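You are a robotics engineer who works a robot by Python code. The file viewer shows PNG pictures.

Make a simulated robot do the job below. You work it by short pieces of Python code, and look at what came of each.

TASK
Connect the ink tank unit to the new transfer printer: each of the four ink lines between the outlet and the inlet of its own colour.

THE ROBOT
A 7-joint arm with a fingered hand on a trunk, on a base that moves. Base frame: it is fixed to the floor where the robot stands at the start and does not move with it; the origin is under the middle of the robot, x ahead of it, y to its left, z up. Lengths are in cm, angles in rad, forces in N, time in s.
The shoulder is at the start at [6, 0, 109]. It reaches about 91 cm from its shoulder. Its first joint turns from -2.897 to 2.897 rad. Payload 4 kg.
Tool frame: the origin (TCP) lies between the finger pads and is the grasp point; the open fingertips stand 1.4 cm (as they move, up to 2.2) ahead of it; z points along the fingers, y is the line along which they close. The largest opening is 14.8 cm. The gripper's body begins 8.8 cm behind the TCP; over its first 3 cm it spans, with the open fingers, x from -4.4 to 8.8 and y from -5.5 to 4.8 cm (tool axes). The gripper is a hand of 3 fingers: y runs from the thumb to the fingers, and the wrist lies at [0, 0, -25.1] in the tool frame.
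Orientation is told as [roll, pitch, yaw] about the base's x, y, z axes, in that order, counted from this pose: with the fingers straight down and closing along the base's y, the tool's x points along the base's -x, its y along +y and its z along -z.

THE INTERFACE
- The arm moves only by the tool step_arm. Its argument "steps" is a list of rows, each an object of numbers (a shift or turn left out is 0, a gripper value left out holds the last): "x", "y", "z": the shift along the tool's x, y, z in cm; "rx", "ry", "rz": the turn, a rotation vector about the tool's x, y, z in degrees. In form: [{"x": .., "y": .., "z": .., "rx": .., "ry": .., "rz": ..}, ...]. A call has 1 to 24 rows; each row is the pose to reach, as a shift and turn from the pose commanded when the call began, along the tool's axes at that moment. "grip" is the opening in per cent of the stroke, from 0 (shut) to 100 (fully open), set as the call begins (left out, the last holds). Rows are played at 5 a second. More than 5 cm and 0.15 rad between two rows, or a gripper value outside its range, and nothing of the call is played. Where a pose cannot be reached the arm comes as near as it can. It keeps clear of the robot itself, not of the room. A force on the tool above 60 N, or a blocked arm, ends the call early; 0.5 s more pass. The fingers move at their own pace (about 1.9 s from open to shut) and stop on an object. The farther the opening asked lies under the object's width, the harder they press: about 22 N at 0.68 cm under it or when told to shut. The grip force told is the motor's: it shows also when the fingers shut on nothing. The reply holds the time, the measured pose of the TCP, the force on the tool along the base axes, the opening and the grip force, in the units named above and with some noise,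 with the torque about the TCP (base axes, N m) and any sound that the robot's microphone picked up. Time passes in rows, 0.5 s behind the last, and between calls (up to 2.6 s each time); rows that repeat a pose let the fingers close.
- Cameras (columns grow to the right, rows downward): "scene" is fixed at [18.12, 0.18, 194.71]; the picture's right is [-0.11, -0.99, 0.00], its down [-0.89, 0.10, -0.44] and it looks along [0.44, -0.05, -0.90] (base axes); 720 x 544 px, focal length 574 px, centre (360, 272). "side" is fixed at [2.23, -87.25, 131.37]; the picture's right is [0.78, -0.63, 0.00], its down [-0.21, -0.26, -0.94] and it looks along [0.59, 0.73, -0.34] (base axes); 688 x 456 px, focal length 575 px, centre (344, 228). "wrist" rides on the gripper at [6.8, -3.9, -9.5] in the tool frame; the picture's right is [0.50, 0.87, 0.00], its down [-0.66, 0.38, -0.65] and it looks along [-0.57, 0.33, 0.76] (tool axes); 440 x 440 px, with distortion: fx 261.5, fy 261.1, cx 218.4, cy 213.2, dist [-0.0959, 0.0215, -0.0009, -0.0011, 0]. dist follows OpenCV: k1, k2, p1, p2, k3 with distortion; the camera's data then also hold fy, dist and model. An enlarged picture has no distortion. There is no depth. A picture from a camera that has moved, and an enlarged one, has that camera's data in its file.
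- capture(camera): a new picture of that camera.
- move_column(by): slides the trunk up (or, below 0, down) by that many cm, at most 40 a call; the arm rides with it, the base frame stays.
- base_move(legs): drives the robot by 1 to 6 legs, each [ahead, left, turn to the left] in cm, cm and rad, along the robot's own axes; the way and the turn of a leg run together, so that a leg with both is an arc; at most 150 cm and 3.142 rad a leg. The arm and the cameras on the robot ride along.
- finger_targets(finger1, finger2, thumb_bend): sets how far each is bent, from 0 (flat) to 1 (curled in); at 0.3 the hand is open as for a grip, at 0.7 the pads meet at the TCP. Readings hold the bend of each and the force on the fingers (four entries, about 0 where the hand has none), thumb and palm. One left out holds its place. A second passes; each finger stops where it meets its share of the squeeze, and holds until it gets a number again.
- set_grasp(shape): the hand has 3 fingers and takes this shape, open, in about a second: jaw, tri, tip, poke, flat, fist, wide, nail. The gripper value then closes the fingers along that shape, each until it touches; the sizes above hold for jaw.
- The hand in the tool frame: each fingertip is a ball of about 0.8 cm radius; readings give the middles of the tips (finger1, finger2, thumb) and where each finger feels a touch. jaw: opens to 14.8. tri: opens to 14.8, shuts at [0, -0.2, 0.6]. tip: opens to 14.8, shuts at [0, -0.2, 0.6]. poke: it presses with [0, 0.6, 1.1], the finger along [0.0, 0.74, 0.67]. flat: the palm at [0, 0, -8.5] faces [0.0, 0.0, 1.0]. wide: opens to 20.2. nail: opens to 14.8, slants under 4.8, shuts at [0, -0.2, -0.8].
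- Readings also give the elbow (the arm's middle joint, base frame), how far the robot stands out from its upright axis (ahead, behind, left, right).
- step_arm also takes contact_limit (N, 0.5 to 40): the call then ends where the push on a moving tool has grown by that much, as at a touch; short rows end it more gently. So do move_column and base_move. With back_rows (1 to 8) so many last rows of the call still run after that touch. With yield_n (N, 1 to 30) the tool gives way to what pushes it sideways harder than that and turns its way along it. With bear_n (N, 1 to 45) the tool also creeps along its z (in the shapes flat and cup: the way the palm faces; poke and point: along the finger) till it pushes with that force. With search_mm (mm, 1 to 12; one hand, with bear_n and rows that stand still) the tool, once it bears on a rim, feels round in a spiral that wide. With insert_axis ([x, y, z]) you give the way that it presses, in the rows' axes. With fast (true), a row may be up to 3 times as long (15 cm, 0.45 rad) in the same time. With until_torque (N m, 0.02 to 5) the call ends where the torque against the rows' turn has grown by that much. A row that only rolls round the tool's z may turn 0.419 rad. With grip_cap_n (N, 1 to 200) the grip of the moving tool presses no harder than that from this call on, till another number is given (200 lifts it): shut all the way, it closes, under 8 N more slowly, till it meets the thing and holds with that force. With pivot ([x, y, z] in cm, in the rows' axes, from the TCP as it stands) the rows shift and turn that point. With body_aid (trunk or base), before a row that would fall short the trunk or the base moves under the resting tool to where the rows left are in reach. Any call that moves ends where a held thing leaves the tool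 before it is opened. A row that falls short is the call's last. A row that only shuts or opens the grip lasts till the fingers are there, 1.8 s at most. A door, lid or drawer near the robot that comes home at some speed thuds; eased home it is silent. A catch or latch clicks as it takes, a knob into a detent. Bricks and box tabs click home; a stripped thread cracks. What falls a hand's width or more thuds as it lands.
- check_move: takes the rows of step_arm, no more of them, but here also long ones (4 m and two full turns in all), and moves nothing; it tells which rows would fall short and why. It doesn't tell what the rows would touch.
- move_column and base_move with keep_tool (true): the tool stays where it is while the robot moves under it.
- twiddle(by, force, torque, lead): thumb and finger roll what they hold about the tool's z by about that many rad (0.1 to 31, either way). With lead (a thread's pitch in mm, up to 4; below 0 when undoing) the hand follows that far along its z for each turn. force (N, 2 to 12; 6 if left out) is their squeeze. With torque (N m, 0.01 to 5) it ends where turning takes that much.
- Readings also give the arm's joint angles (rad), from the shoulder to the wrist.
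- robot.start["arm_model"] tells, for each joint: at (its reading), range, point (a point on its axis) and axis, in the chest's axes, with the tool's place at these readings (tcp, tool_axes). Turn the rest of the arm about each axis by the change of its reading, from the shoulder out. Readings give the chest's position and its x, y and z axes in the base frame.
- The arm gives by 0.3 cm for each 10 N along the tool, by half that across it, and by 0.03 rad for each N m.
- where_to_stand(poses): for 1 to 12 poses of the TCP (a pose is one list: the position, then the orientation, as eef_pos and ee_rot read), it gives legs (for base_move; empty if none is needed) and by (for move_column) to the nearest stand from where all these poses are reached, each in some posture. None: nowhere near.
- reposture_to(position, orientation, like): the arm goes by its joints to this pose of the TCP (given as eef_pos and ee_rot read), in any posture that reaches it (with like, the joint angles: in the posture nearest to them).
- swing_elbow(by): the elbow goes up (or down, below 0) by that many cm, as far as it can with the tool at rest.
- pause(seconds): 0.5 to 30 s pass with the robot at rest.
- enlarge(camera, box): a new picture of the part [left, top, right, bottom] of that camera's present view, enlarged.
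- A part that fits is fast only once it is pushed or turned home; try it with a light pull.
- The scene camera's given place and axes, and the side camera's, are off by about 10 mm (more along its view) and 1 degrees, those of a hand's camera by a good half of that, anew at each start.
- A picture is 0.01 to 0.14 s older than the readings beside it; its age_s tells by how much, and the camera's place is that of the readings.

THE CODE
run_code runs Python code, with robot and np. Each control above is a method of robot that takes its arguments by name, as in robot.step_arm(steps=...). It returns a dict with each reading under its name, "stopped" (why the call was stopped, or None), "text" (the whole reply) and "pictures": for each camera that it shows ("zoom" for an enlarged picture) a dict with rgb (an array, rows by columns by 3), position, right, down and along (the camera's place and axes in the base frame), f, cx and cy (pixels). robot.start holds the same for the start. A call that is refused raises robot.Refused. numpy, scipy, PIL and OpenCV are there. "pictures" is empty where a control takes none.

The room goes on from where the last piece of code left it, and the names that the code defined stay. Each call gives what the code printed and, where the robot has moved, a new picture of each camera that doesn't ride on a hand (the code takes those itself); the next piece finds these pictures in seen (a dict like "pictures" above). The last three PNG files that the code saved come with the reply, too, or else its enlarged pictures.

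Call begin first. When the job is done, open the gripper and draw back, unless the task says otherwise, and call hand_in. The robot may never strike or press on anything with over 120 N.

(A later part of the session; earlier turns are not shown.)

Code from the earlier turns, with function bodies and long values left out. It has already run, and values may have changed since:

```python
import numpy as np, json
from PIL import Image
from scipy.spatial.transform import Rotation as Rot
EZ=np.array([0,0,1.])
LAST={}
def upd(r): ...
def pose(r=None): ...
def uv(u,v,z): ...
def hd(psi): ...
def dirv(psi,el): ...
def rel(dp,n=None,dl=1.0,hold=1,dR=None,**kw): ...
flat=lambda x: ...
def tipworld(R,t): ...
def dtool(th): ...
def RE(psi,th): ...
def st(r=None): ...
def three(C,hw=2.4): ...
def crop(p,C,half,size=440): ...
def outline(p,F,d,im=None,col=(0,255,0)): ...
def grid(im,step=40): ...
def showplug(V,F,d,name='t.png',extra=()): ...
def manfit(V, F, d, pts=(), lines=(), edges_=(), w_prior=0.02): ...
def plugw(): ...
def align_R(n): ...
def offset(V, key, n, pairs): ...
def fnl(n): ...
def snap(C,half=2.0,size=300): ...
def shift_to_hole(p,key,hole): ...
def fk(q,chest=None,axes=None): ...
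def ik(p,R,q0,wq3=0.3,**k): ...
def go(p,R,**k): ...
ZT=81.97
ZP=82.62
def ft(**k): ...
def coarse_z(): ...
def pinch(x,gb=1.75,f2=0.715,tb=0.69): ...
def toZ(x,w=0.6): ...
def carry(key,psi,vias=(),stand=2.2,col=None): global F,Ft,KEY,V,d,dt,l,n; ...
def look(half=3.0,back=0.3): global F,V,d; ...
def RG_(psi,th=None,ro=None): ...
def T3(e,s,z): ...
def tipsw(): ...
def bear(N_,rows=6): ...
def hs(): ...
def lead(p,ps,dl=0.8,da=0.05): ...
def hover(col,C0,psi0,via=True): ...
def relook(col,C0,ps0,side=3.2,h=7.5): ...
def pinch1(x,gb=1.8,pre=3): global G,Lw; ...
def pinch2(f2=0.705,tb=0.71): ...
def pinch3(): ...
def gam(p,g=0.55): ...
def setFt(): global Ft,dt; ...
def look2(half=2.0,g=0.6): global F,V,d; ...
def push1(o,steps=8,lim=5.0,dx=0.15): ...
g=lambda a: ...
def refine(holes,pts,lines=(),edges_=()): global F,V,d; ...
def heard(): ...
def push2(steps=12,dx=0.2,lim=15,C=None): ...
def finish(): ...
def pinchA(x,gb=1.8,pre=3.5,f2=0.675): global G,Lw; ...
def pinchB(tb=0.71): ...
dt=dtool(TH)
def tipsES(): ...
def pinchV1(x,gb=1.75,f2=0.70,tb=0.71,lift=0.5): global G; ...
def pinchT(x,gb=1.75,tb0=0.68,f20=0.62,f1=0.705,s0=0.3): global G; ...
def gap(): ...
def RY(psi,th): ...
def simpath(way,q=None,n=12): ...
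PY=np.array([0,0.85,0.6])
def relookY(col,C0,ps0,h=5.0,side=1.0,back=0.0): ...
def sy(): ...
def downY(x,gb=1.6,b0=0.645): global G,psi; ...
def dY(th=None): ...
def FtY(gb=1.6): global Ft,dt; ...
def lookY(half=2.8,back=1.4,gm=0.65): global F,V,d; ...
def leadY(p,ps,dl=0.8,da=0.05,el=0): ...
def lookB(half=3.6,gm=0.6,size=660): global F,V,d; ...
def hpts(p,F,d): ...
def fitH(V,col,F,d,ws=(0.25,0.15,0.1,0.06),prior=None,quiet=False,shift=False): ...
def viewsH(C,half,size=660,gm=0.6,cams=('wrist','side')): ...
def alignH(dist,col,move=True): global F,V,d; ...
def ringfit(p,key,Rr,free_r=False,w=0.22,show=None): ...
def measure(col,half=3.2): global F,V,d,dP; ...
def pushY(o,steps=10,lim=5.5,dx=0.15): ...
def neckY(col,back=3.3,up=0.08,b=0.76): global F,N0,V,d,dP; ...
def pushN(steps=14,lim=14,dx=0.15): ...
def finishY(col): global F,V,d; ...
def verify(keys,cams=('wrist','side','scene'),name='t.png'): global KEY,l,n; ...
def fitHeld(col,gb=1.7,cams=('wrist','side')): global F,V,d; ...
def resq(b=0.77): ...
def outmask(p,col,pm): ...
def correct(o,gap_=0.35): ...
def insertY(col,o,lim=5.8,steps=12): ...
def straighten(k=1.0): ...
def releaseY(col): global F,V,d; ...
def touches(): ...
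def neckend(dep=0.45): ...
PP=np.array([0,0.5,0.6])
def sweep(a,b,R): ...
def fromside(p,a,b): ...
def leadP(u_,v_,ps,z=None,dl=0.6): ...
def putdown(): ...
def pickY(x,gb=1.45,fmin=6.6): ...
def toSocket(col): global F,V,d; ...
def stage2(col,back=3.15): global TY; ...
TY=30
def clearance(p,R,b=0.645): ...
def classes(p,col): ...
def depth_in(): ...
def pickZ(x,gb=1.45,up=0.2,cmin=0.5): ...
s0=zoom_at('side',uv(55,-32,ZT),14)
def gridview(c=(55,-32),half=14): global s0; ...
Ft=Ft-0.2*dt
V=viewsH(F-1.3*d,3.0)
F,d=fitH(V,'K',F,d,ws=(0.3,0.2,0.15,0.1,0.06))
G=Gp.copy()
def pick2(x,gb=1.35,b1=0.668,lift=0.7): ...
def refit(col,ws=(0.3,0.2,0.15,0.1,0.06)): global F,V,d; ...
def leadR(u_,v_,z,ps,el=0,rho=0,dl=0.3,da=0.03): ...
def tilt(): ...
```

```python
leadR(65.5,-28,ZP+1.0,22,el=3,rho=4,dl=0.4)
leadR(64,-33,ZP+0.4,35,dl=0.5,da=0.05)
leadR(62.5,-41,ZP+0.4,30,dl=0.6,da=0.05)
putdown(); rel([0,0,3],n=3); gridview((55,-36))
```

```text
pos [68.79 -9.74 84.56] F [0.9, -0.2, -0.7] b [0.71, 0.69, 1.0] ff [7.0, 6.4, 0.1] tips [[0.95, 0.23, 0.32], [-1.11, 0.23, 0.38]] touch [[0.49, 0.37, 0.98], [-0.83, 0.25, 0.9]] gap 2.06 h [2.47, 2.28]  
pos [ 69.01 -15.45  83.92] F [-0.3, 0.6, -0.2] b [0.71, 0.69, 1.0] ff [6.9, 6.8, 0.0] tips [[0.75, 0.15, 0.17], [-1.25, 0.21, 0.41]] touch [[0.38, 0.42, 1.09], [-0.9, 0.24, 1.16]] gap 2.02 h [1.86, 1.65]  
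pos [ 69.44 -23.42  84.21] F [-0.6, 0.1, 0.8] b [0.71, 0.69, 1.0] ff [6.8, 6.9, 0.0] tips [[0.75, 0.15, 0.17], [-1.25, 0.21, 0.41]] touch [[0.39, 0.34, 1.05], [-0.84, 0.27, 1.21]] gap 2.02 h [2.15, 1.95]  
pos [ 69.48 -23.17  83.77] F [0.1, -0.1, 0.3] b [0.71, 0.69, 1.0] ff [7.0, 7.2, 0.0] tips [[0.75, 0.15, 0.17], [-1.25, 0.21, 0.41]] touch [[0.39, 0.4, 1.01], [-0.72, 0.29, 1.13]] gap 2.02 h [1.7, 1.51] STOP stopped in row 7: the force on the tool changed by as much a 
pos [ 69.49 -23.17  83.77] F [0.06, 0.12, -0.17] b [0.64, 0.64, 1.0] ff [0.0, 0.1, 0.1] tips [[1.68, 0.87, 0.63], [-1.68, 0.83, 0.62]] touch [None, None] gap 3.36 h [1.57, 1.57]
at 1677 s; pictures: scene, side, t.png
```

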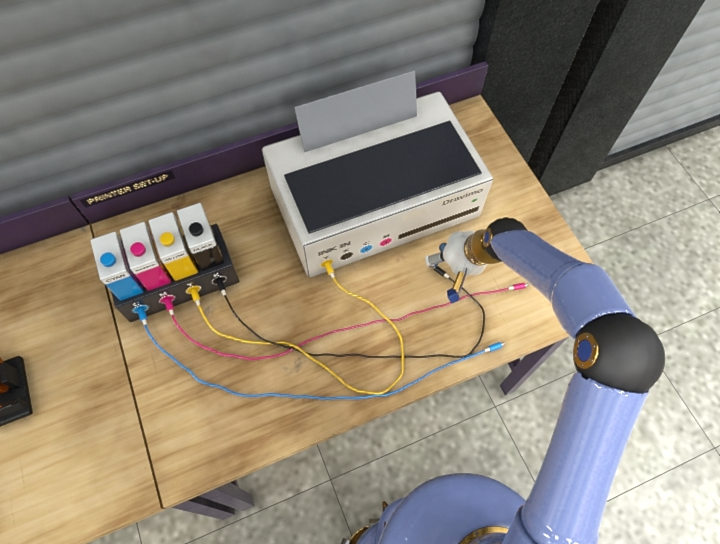

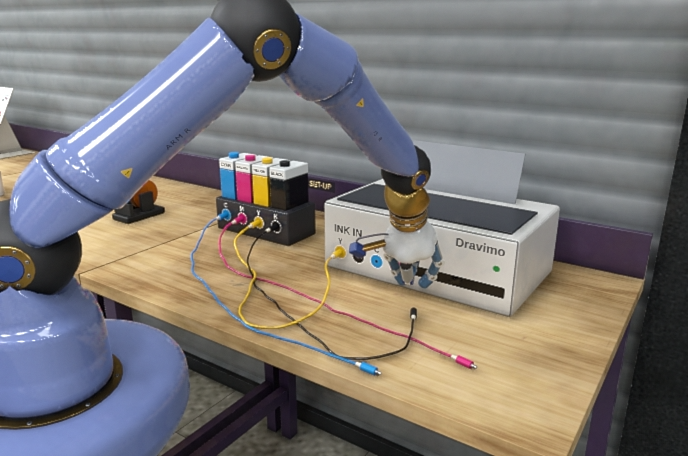

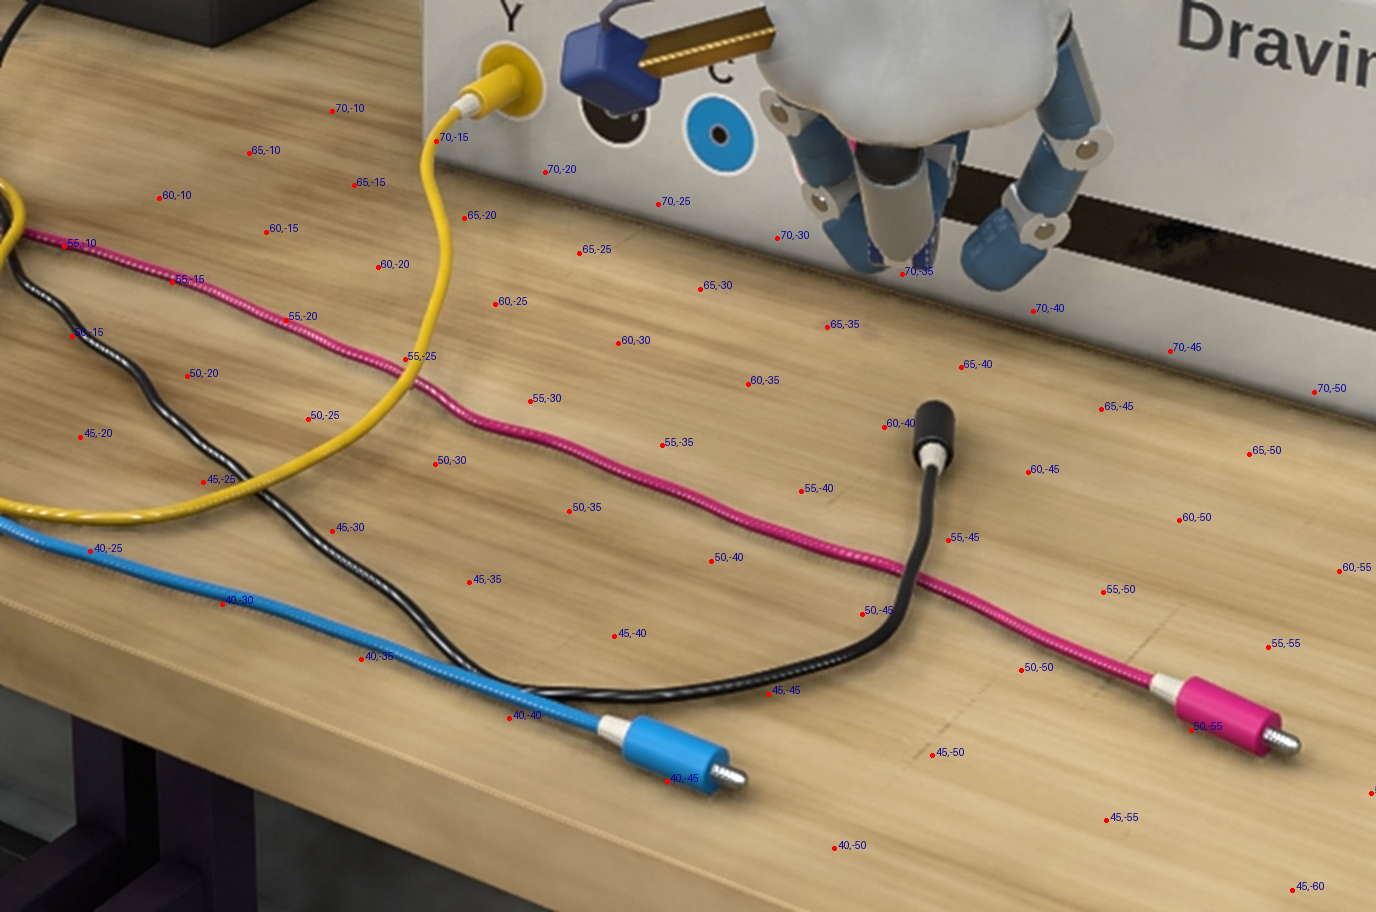

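```python
ft(finger1=0.69,finger2=0.69)
im=sweep((51.0,-31.8),(60.3,-31.3),RY(16,25))
rel([0,0,4]+uv(2,-12,0)-uv(0,0,0),n=8); gridview((55,-36))
```

```text
pos [ 57.12 -16.88  83.31] F [0.5, 0.1, -0.1] b [0.69, 0.69, 1.0] ff [0.4, 0.0, 0.1] tips [[0.91, 0.55, 0.56], [-0.93, 0.38, 0.52]] touch [[0.94, 0.01, 1.51], None] gap 1.85 h [1.06, 1.03] STOP stopped in row 18: the force on the tool changed by as much  
pos [ 65.79 -13.82  83.67] F [-0.1, 0.0, 0.0] b [0.69, 0.69, 1.0] ff [0.0, 0.1, 0.1] tips [[0.91, 0.55, 0.56], [-0.86, 0.49, 0.55]] touch [None, None] gap 1.77 h [1.42, 1.41]
at 1703 s; pictures: scene, side, t.png
```

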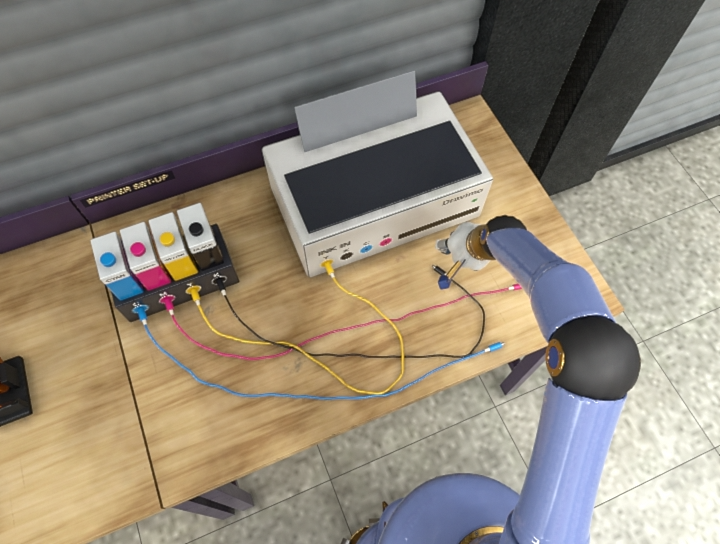

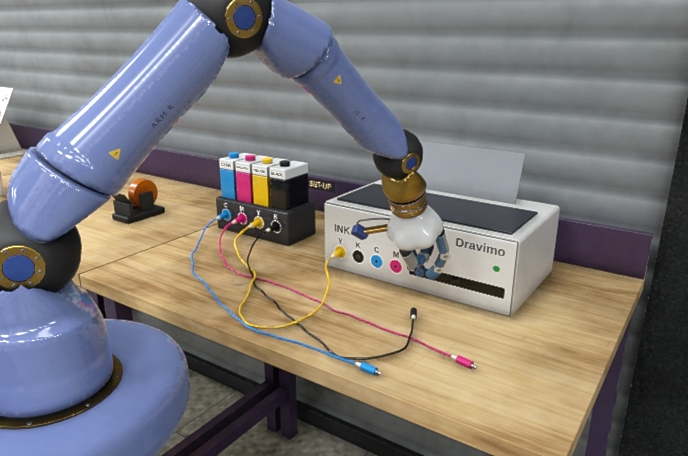

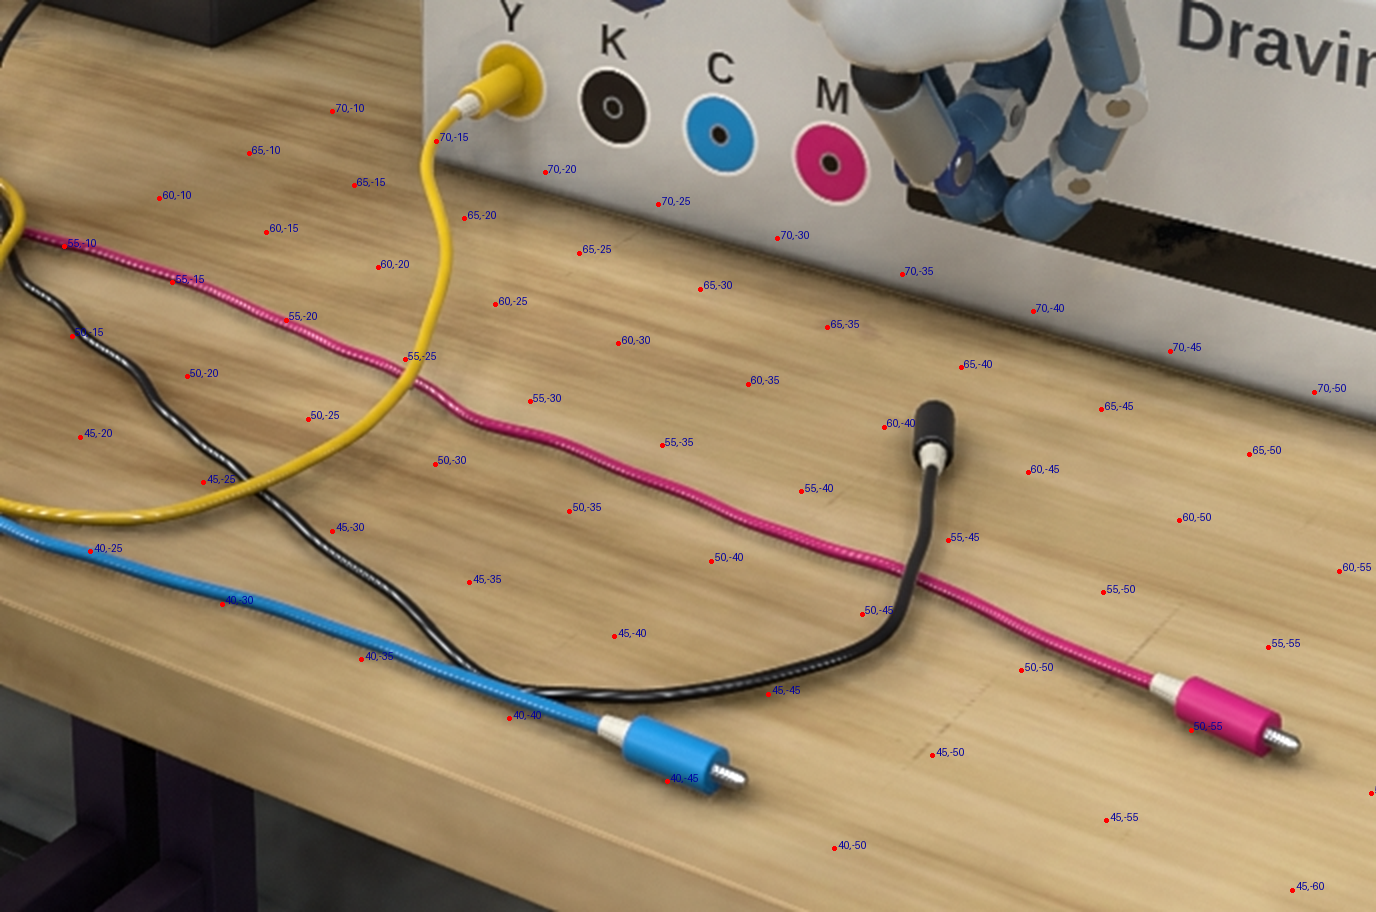

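```python
def sweep2(a,b,R,h=1.12):
    A=uv(*a,ZT+2.6); P=pose()[0]; tg=A-R@PP
    go(np.r_[tg[:2],max(P[2],tg[2])],R,dl=1.2,contact_limit=3); go(tg,R,dl=0.8,contact_limit=3)
    rel([0,0,-2.0],n=20,contact_limit=1.2); sy()
    dv=uv(*b,0)-uv(*a,0); k=int(np.ceil(np.linalg.norm(dv)/2.4))
    for i in range(k):
        P,Rr=pose(); hh=min((P+Rr@np.array(t))[2]-ZT for t in LAST['fingertips'][:2])
        dz=np.clip(h-hh,-0.15,0.1)
        rel(dv/k+dz*EZ,n=6,hold=1,contact_limit=5); sy()
        if LAST['stopped']: break
    im=robot.capture(camera='wrist')['pictures']['wrist']['rgb']
    rel(-0.8*dv/np.linalg.norm(dv),n=2); rel([0,0,3.5],n=5); return im
im=sweep2((51.0,-31.8),(60.3,-31.3),RY(16,25))
rel([0,0,4]+uv(2,-12,0)-uv(0,0,0),n=8); gridview((55,-36))
```

```text
pose error 0.36 0.28
pos [ 57.17 -16.84  83.33] F [-0.3, -0.2, 1.0] b [0.69, 0.69, 1.0] ff [0.5, 0.0, 0.1] tips [[0.91, 0.55, 0.56], [-0.9, 0.45, 0.48]] touch [[0.97, 0.01, 1.54], None] gap 1.81 h [1.1, 1.12] STOP stopped in row 18: the force on the tool changed by as much  
pos [ 59.4  -15.99  83.37] F [0.0, -0.3, -0.3] b [0.69, 0.69, 1.0] ff [0.1, 0.0, 0.1] tips [[0.82, 0.5, 0.51], [-0.89, 0.55, 0.5]] touch [None, None] gap 1.71 h [1.16, 1.18]  
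pos [ 61.56 -15.24  83.43] F [-0.6, 0.9, 1.3] b [0.69, 0.69, 1.0] ff [0.1, 0.1, 0.0] tips [[0.93, 0.49, 0.58], [-0.89, 0.55, 0.5]] touch [None, None] gap 1.82 h [1.15, 1.24]  
pos [ 63.72 -14.41  83.5 ] F [-1.4, -0.8, 2.8] b [0.69, 0.69, 1.0] ff [0.1, 0.0, 0.0] tips [[0.82, 0.57, 0.55], [-0.89, 0.55, 0.5]] touch [None, None] gap 1.71 h [1.29, 1.31]  
pos [ 66.04 -13.75  83.31] F [-3.4, -0.8, 6.2] b [0.69, 0.69, 1.0] ff [0.0, 0.0, 0.0] tips [[0.91, 0.42, 0.61], [-0.9, 0.47, 0.57]] touch [None, None] gap 1.81 h [0.97, 1.03]
at 1730 s; pictures: scene, side, t.png
```

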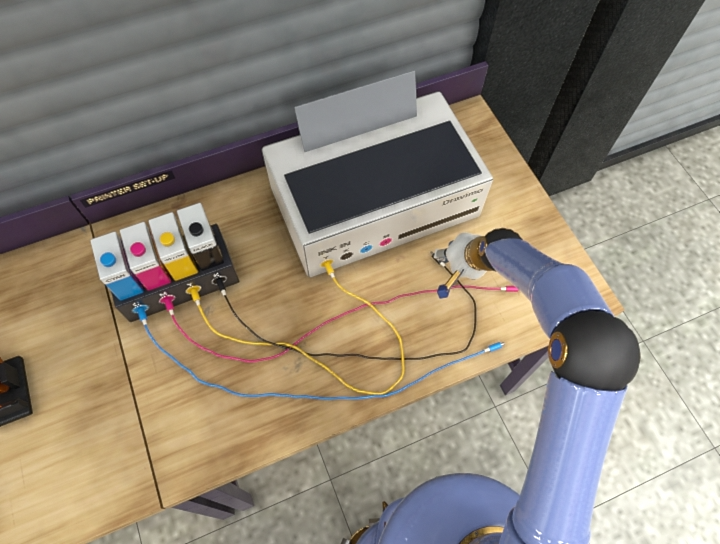

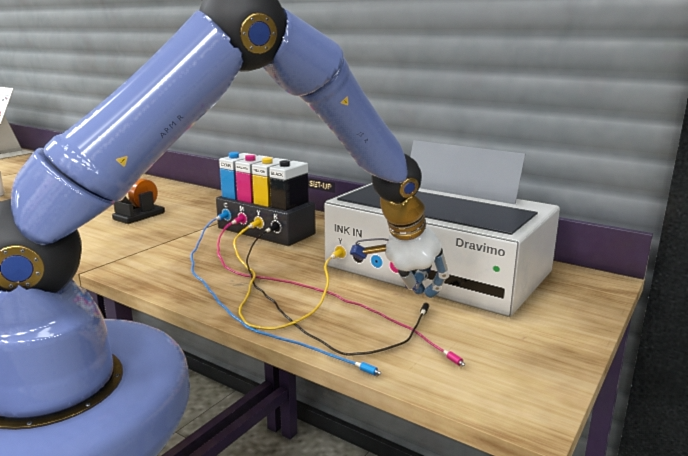

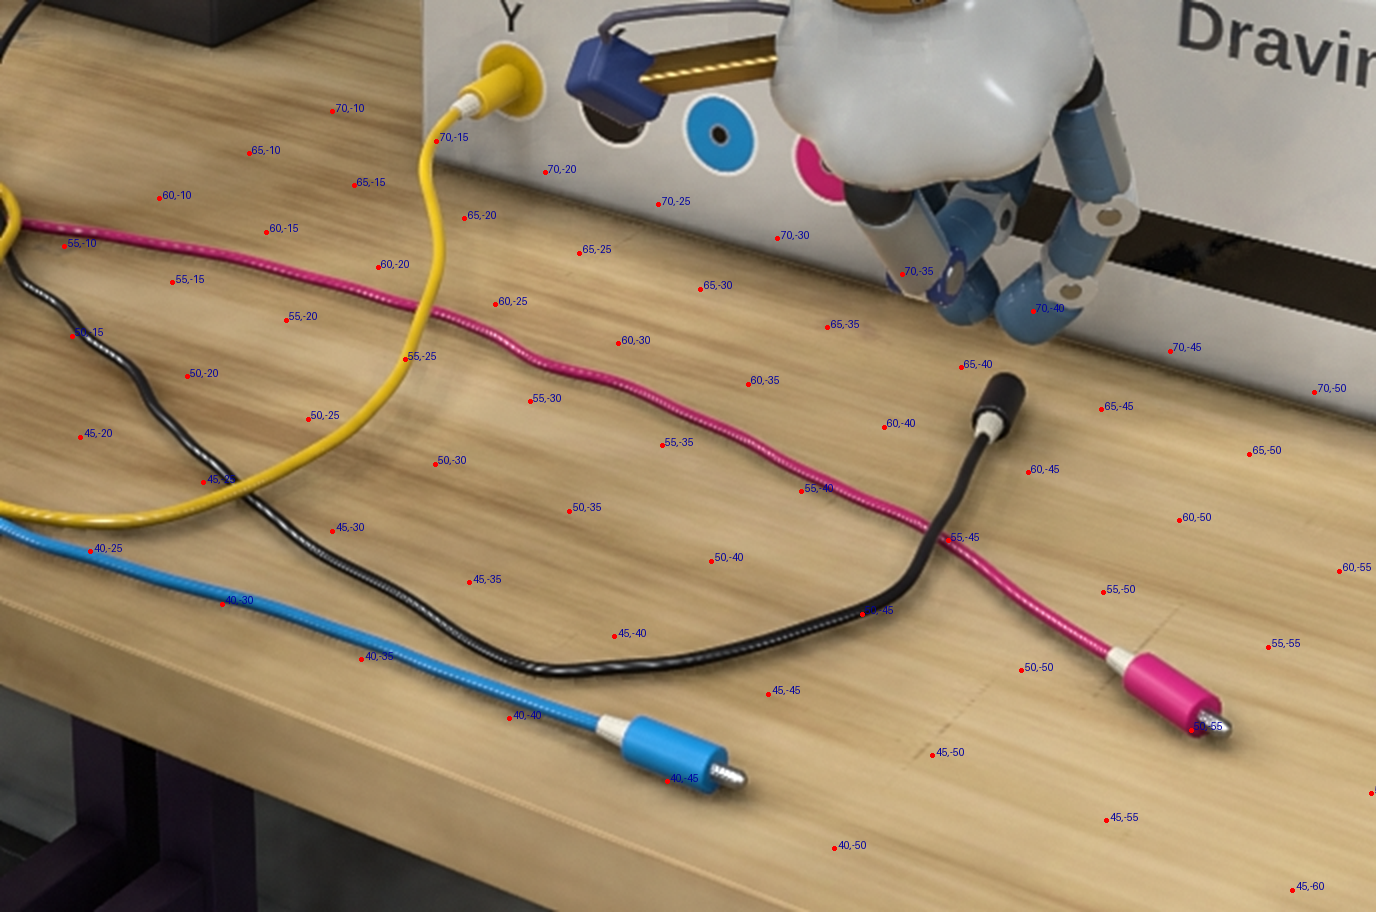

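```python
im=sweep2((55.0,-30.5),(64.0,-30.5),RY(16,25),h=1.1)
rel([0,0,4]+uv(-1,-12,0)-uv(0,0,0),n=8); gridview((55,-36))
```

```text
pos [ 60.78 -14.52  83.28] F [-0.2, 0.7, 0.1] b [0.69, 0.69, 1.0] ff [0.1, 0.3, 0.0] tips [[0.88, 0.42, 0.41], [-0.85, 0.5, 0.69]] touch [None, None] gap 1.75 h [1.11, 0.9] STOP stopped in row 17: the force on the tool changed by as much  
pos [ 62.74 -14.04  83.36] F [-0.7, 0.0, -0.1] b [0.69, 0.69, 1.0] ff [0.1, 0.0, 0.1] tips [[0.83, 0.48, 0.62], [-0.85, 0.5, 0.69]] touch [None, None] gap 1.68 h [1.03, 0.98]  
pos [ 64.85 -13.25  83.59] F [-0.5, -0.5, 0.9] b [0.69, 0.69, 1.0] ff [0.0, 0.0, 0.0] tips [[0.83, 0.48, 0.62], [-0.85, 0.5, 0.69]] touch [None, None] gap 1.68 h [1.26, 1.21]  
pos [ 65.78 -13.11  83.52] F [1.2, -0.3, 0.6] b [0.69, 0.69, 1.0] ff [0.0, 0.0, 0.0] tips [[0.83, 0.48, 0.62], [-0.85, 0.5, 0.69]] touch [None, None] gap 1.68 h [1.19, 1.14] STOP stopped in row 4: the force on the tool changed by as much a
at 1754 s; pictures: scene, side, t.png
```

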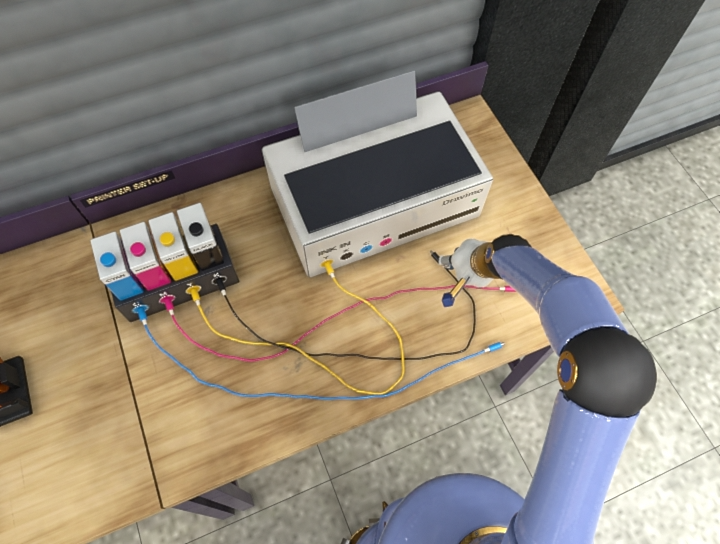

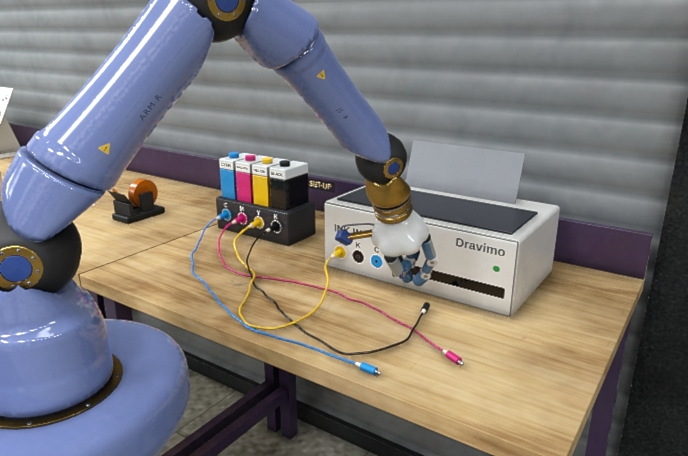

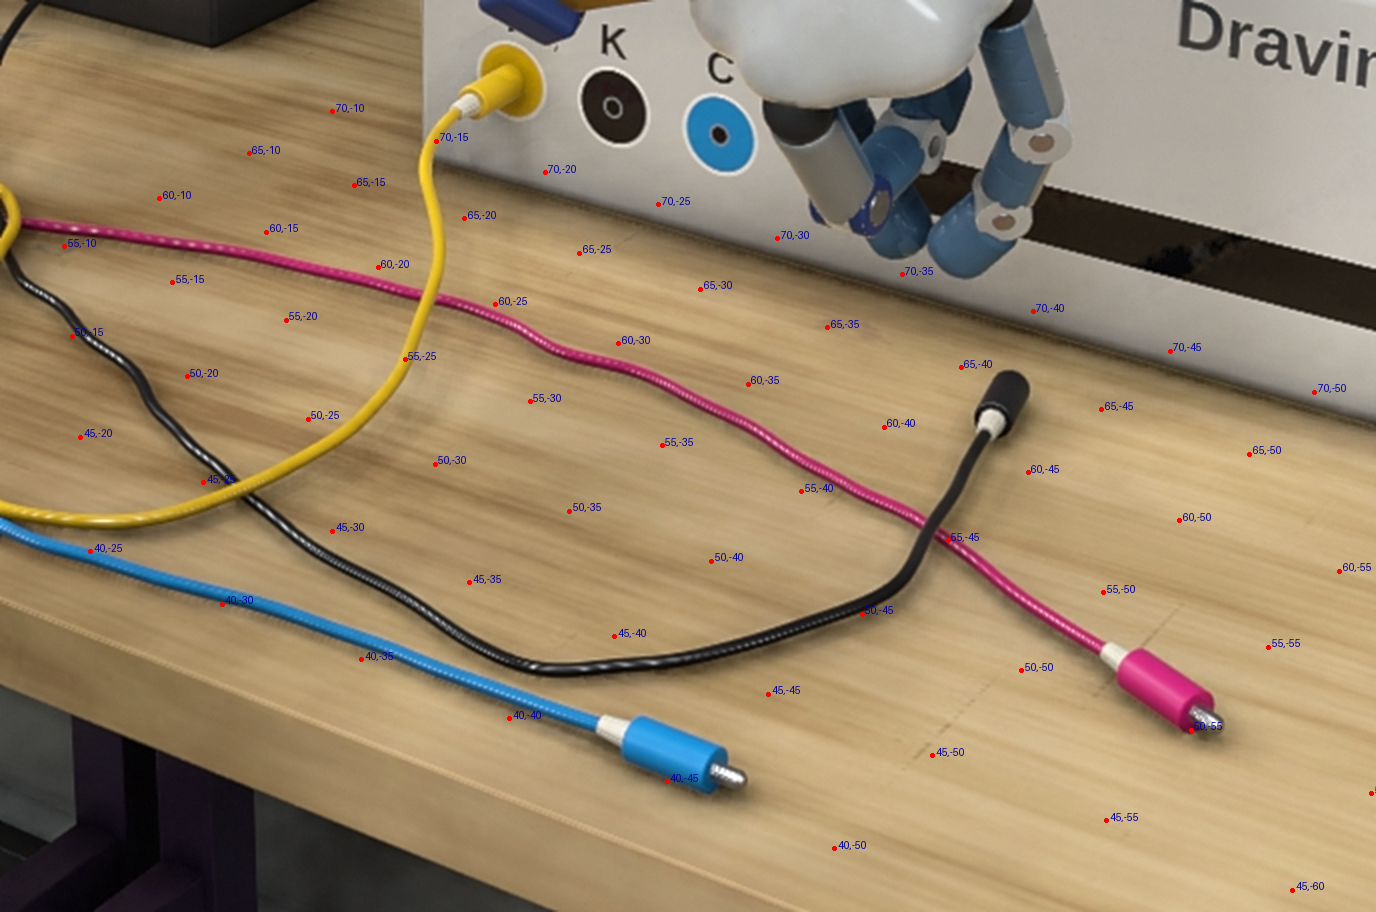

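```python
C0,ps0=fromside(s0,(1010/2,385/2),(993/2,414/2))
ft(finger1=0.645,finger2=0.645)
x=relookY('K',C0+0.5*hd(ps0),ps0,h=5.0,side=1.3,back=0.3)
```

```text
[ 63.02 -42.49  82.62] 29.1
plug K [ 74.77 -22.48  82.47  31.34   0.  ] iou 0.71 sd [0.03 0.01 0.02 0.2  0.  ]
front at [ 65.65 -41.92  82.62]
at 1758 s; pictures: scene, side, w.png, loc.png
```

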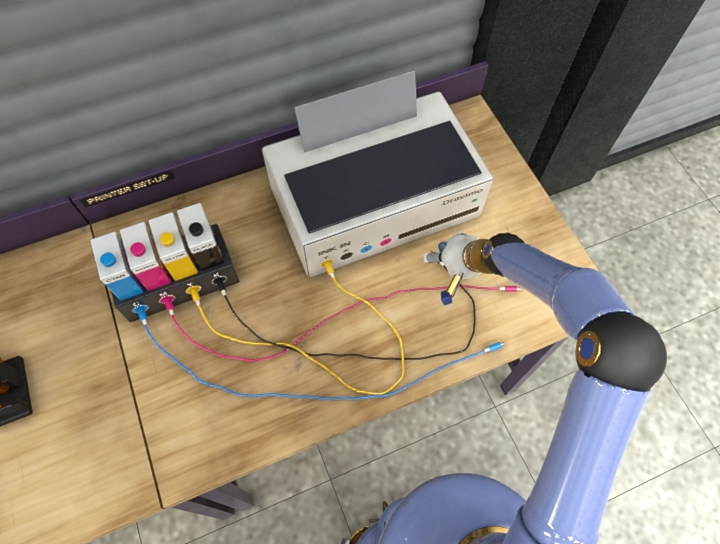

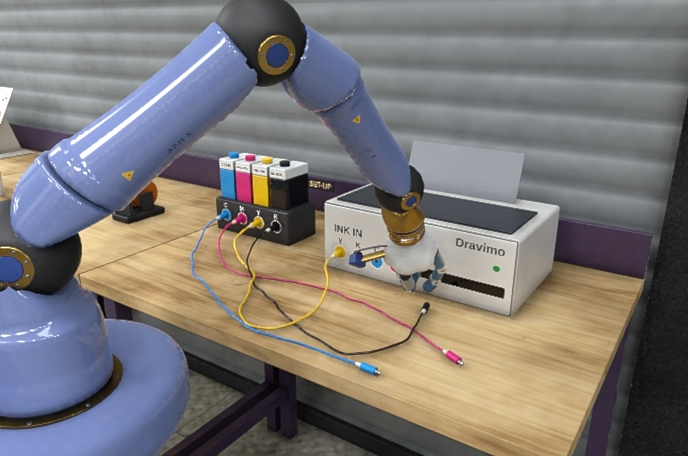

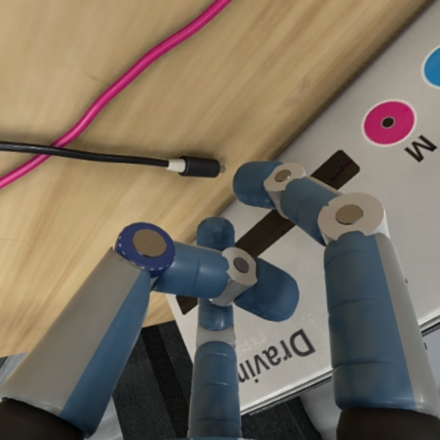

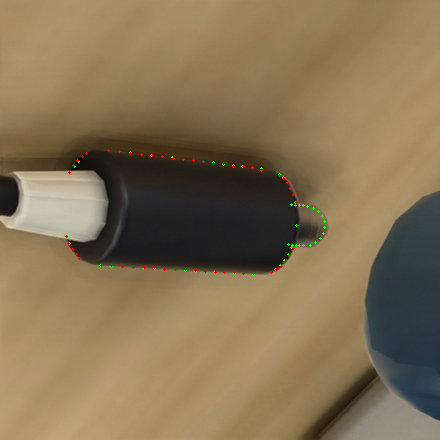

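```python
def pick3(x,gb=1.35,b1=0.668,b2=0.71,lift=0.7,press=2.5):
    R=RY(x[3],TY); c=clearance(x[:3]-gb*hd(x[3])-R@PY,R); print('clear',c)
    if c<0.9: raise RuntimeError('too near')
    ims=downY(x,gb=gb)[1:]
    rel([0,0,0.25],n=2,hold=2)
    ft(finger1=b1,finger2=b1); upd(robot.pause(seconds=0.5)); sy()
    rel([0,0,-0.6],n=15,contact_limit=press); upd(robot.pause(seconds=0.5)); sy(); ims.append(snap(G,3,330))
    ft(finger1=b2,finger2=b2); upd(robot.pause(seconds=1.0)); sy(); ims.append(snap(G,3,330))
    rel([0,0,lift],n=3,hold=3); sy(); ims.append(snap(G+0.4*EZ,3,330))
    Image.fromarray(g(np.hstack(ims))).save('t.png')
pick3(x,gb=1.25)
fitHeld('K',1.25); depth_in()
```

```text
clear 3.9
pos [ 72.84 -23.57  84.07] F [-0.03, -0.17, -0.13] b [0.64, 0.64, 0.99] ff [0.1, 0.1, 0.0] tips [[1.59, 0.9, 0.67], [-1.57, 1.02, 0.55]] touch [None, None] gap 3.16 h [1.97, 2.13]  
pos [ 72.54 -23.67  83.14] F [0.3, 0.5, 0.7] b [0.64, 0.64, 0.99] ff [0.2, 0.9, 0.0] tips [[1.67, 1.03, 0.57], [-1.57, 1.02, 0.55]] touch [None, [-1.76, 0.46, 1.47]] gap 3.24 h [1.19, 1.2] STOP stopped in row 18: the force on the tool changed by as much  
pos [ 72.61 -23.73  83.23] F [0.23, -0.08, 0.4] b [0.66, 0.66, 1.0] ff [0.0, 0.0, 0.0] tips [[1.38, 0.8, 0.59], [-1.34, 0.8, 0.61]] touch [None, None] gap 2.72 h [1.15, 1.13]  
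pos [ 72.67 -23.73  83.11] F [-0.03, -0.02, 2.05] b [0.66, 0.66, 0.99] ff [1.0, 0.2, 0.0] tips [[1.3, 0.84, 0.56], [-1.48, 0.78, 0.56]] touch [[1.19, 0.35, 1.24], None] gap 2.78 h [1.07, 1.04]  
pos [ 72.74 -23.59  83.44] F [-0.15, -0.41, 7.89] b [0.66, 0.67, 1.0] ff [8.0, 6.6, 0.0] tips [[1.18, 0.65, 0.88], [-1.08, 0.43, 0.78]] touch [[0.9, 0.29, 1.26], [-0.6, 0.49, 1.0]] gap 2.27 h [1.04, 1.01]  
pos [ 72.7  -23.67  83.89] F [0.28, 0.02, 0.55] b [0.66, 0.68, 1.0] ff [3.7, 3.4, 0.0] tips [[1.24, 0.22, 1.06], [-0.88, 0.51, 0.78]] touch [[0.74, 0.09, 1.28], [-0.38, 0.3, 1.03]] gap 2.16 h [1.12, 1.49]  
fitH [ 74.66 -22.76  82.22  23.97 -11.51] sd [0.01 0.01 0.01 0.3  0.28] n [33, 15] pin tip (ahead,left,up) [ -3.99 -18.71  -4.42]
Ft [-0.26  1.03  2.52] [-0.13  0.74  0.66]
pinch 1.60 behind the front, axis 0.76 under the tips tilt 41.4 yaw -7.4
at 1776 s; pictures: scene, side, t.png, loc.png
```

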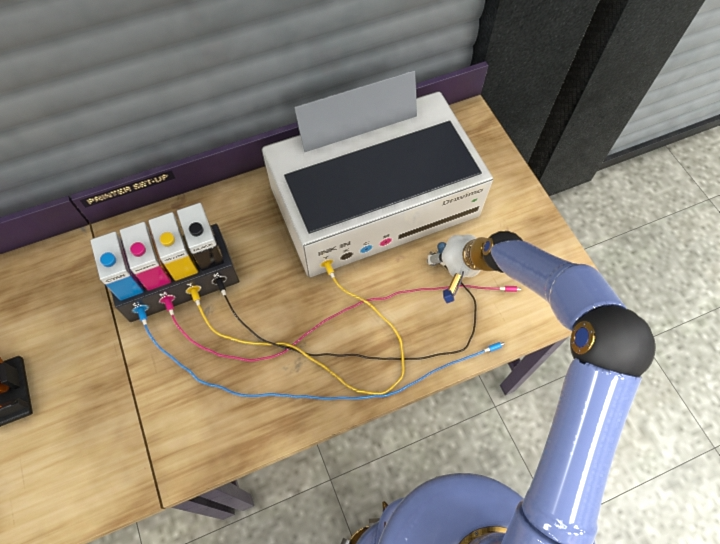

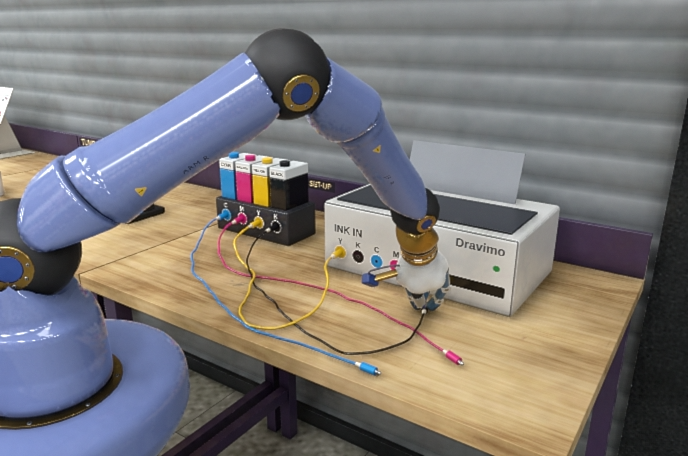

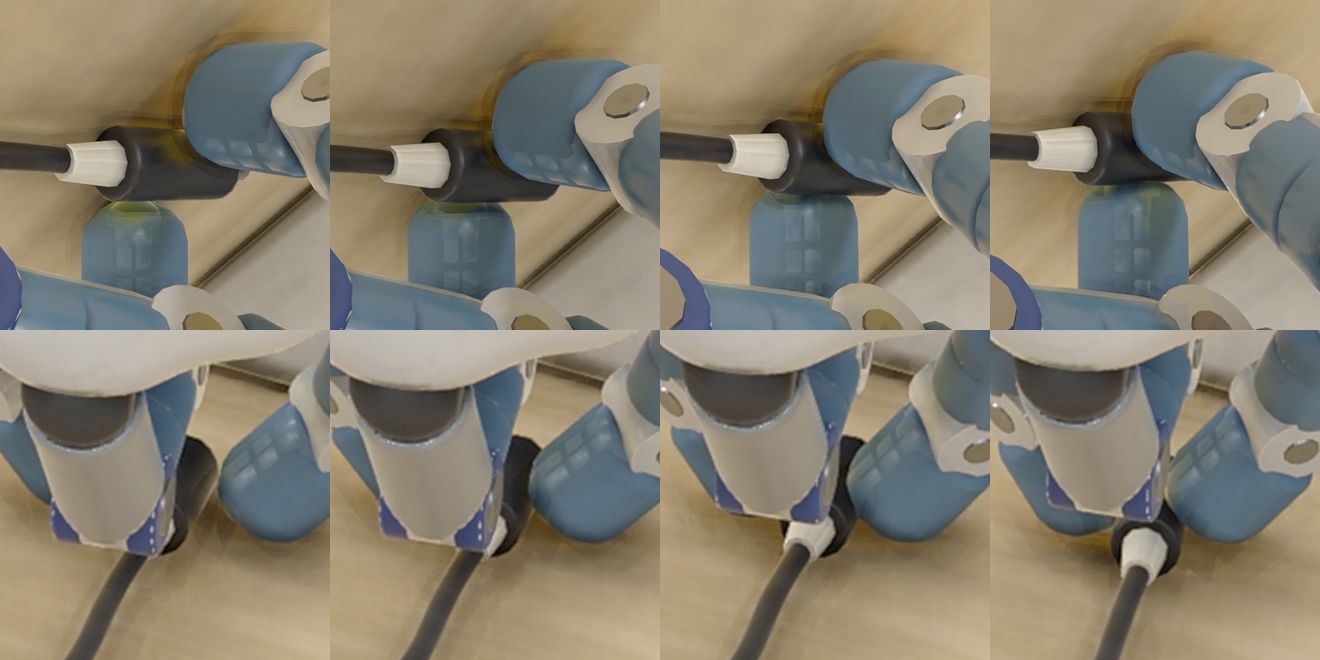

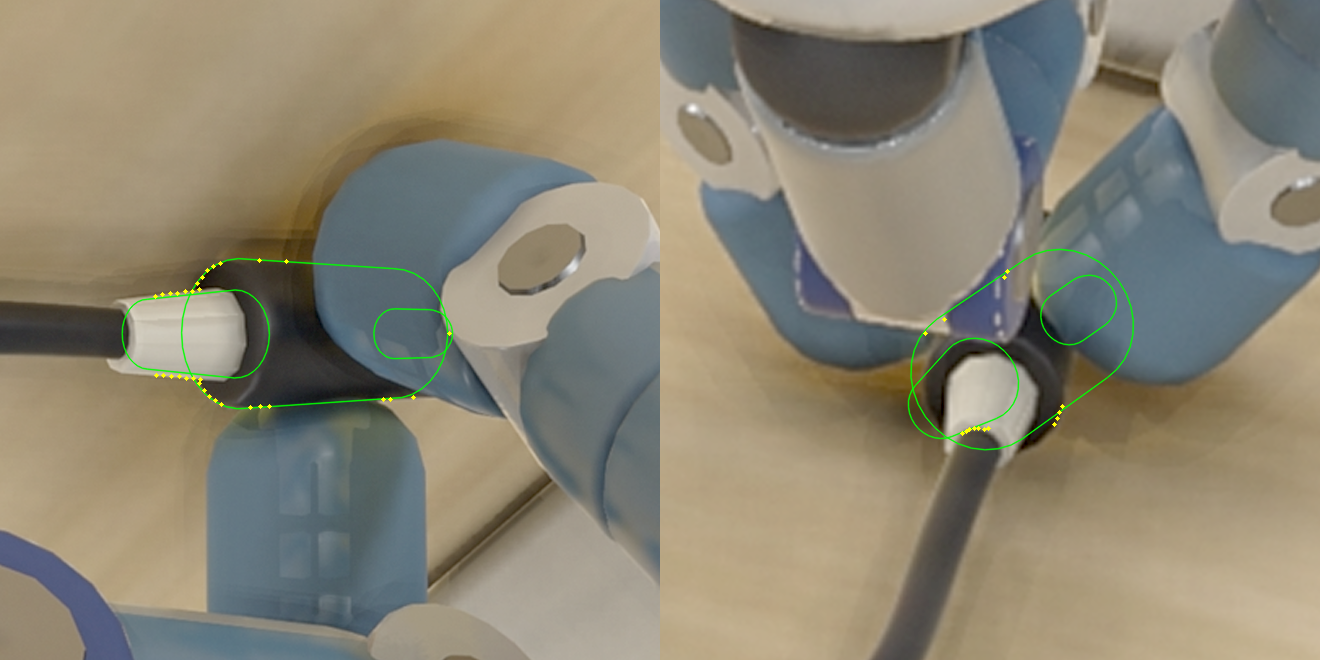

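```python
ft(finger1=0.77,finger2=0.77); upd(robot.pause(seconds=0.5)); sy()
rel([0,0,0.5],n=3,hold=3); sy()
fitHeld('K',1.3); depth_in()
```

```text
pos [ 72.71 -23.68  83.87] F [-0.04, -0.02, 0.11] b [0.67, 0.69, 1.0] ff [3.5, 3.9, 0.1] tips [[1.11, 0.29, 0.76], [-0.91, 0.36, 0.6]] touch [[0.63, 0.24, 1.0], [-0.41, 0.17, 0.89]] gap 2.03 h [1.39, 1.56]  
pos [ 72.73 -23.72  84.46] F [0.04, 0.14, -0.35] b [0.67, 0.69, 1.0] ff [3.5, 3.5, 0.0] tips [[1.11, 0.29, 0.76], [-0.91, 0.36, 0.6]] touch [[0.59, 0.22, 0.94], [-0.37, 0.23, 0.93]] gap 2.03 h [1.98, 2.15]  
fitH [ 74.47 -22.58  83.28  29.88   1.54] sd [0.02 0.02 0.02 0.41 0.43] n [31, 27] pin tip (ahead,left,up) [ -4.12 -18.39  -3.16]
Ft [0.06 1.21 2.06] [-0.03  0.88  0.47]
pinch 1.44 behind the front, axis 0.79 under the tips tilt 28.3 yaw -1.6
at 1779 s; pictures: scene, side, loc.png
```

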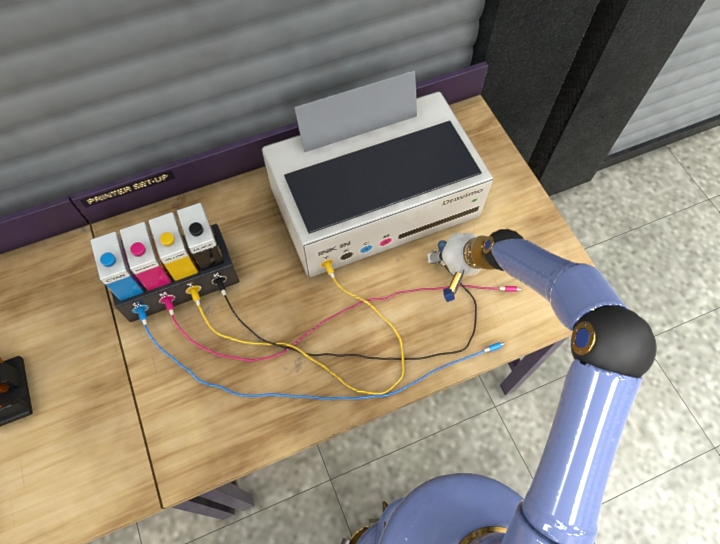

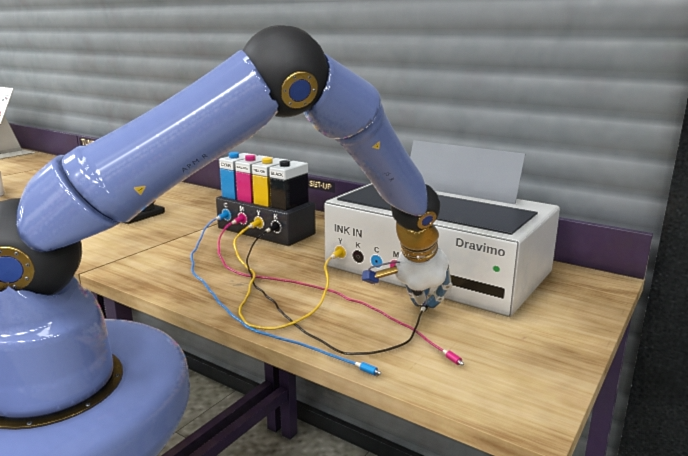

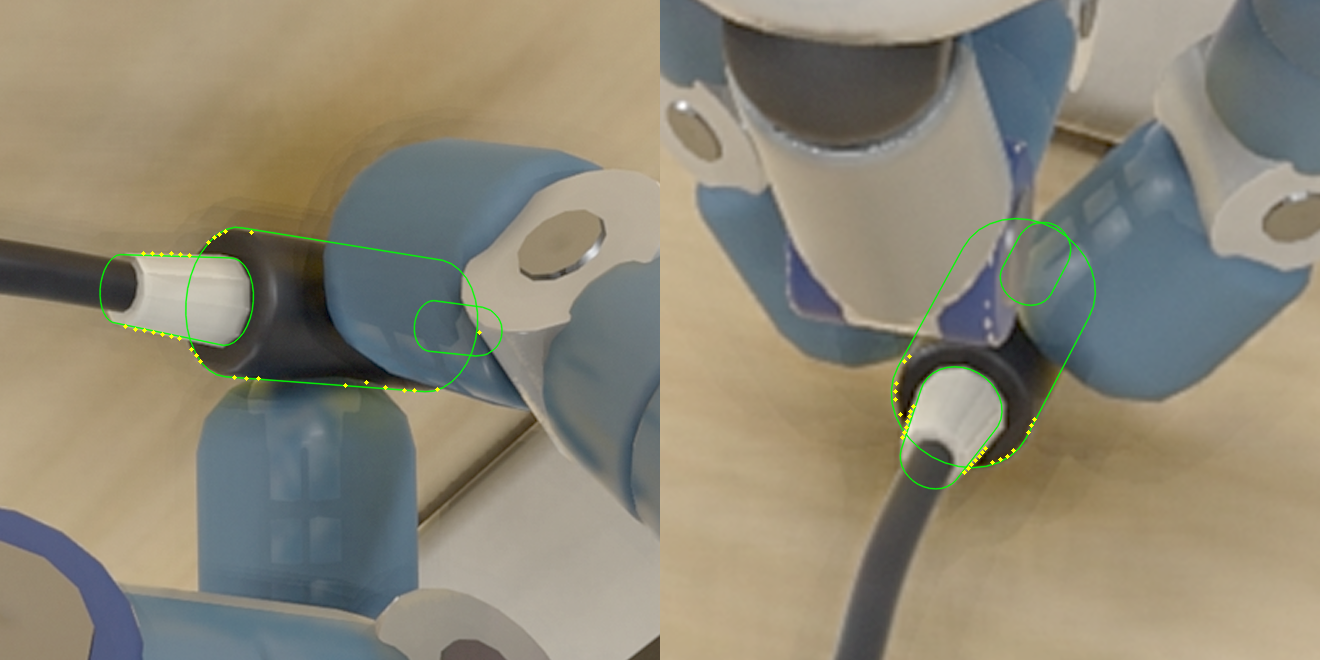

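```python
rel([0,0,-1.0],n=20,contact_limit=1.2); sy()
ft(finger1=0.662,finger2=0.662); upd(robot.pause(seconds=1.0)); sy()
rel([0,0,-0.7],n=15,contact_limit=1.5); upd(robot.pause(seconds=0.5)); sy()
ims=[snap(G,3,330)]; Image.fromarray(g(np.hstack(ims))).save('t.png')
```

```text
pos [ 72.58 -23.59  83.66] F [0.0, -0.1, 0.9] b [0.67, 0.69, 1.0] ff [3.9, 4.0, 0.0] tips [[1.11, 0.29, 0.76], [-0.91, 0.36, 0.6]] touch [[0.62, 0.21, 1.01], [-0.38, 0.21, 0.87]] gap 2.03 h [1.18, 1.35] STOP stopped in row 14: the force on the tool changed by as much  
pos [ 72.59 -23.58  83.62] F [0.18, 0.19, -0.14] b [0.66, 0.66, 1.0] ff [0.0, 0.0, 0.0] tips [[1.32, 0.7, 0.67], [-1.43, 0.83, 0.65]] touch [None, None] gap 2.75 h [1.42, 1.5]  
pos [ 72.68 -23.82  83.3 ] F [0.06, 0.02, -0.03] b [0.66, 0.66, 1.0] ff [0.0, 0.1, 0.0] tips [[1.32, 0.7, 0.67], [-1.35, 0.71, 0.53]] touch [None, None] gap 2.67 h [1.1, 1.22]
at 1788 s; pictures: scene, side, t.png
```

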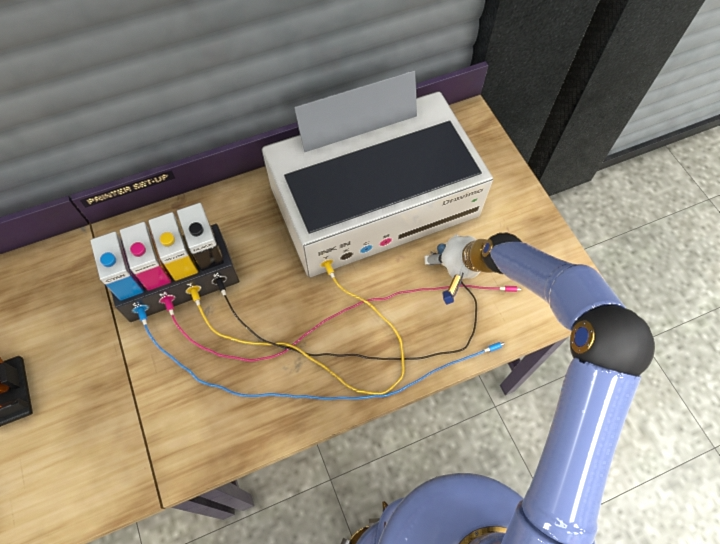

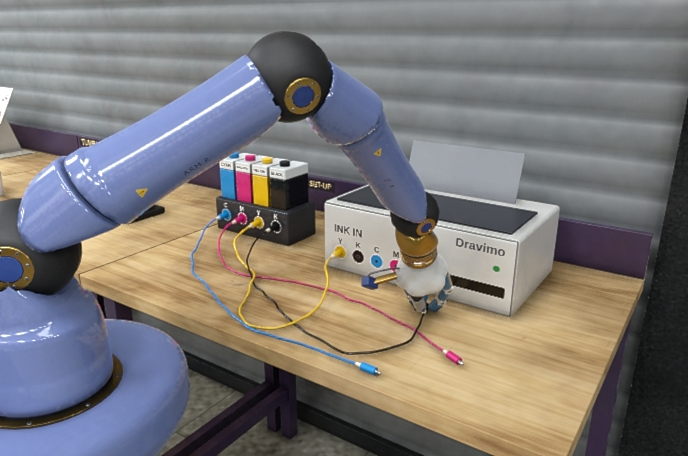

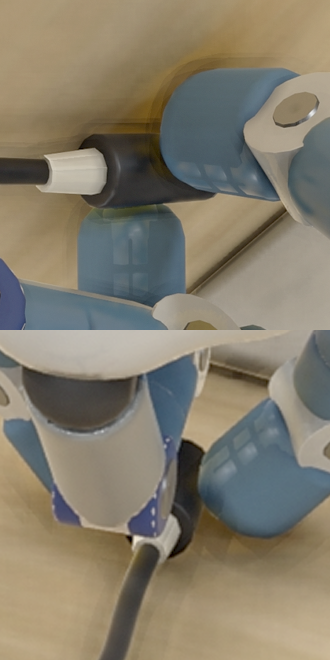

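```python
rel([0,0,-0.2],n=5,hold=2,contact_limit=1.8); sy()
ft(finger1=0.77,finger2=0.77); upd(robot.pause(seconds=0.5)); sy()
rel([0,0,0.8],n=3,hold=3); sy()
fitHeld('K',1.15); depth_in()
```

```text
pos [ 72.68 -23.72  83.21] F [-0.05, -0.46, 0.34] b [0.66, 0.66, 0.99] ff [0.1, 0.2, 0.0] tips [[1.47, 0.84, 0.76], [-1.36, 0.73, 0.63]] touch [None, None] gap 2.84 h [1.0, 1.05]  
pos [ 72.61 -23.73  83.26] F [0.82, 0.17, 2.75] b [0.69, 0.7, 1.0] ff [9.8, 10.0, 0.0] tips [[1.2, 0.16, 0.44], [-0.98, 0.24, 0.36]] touch [[0.59, 0.08, 0.75], [-0.54, 0.26, 0.57]] gap 2.18 h [0.99, 1.1]  
pos [ 72.69 -23.58  84.07] F [0.02, 0.11, -0.07] b [0.69, 0.71, 1.0] ff [7.9, 9.1, 0.0] tips [[1.15, 0.16, 0.35], [-0.92, 0.25, 0.24]] touch [[0.72, -0.03, 0.57], [-0.4, 0.19, 0.56]] gap 2.07 h [1.88, 2.01]  
fitH [ 73.86 -22.64  83.36  37.16   1.28] sd [0.02 0.02 0.02 0.4  0.4 ] n [20, 33] pin tip (ahead,left,up) [ -4.76 -18.16  -3.08]
Ft [0.19 0.93 1.35] [0.1  0.87 0.48]
pinch 1.15 behind the front, axis 0.58 under the tips tilt 28.6 yaw 5.7
at 1793 s; pictures: scene, side, loc.png
```

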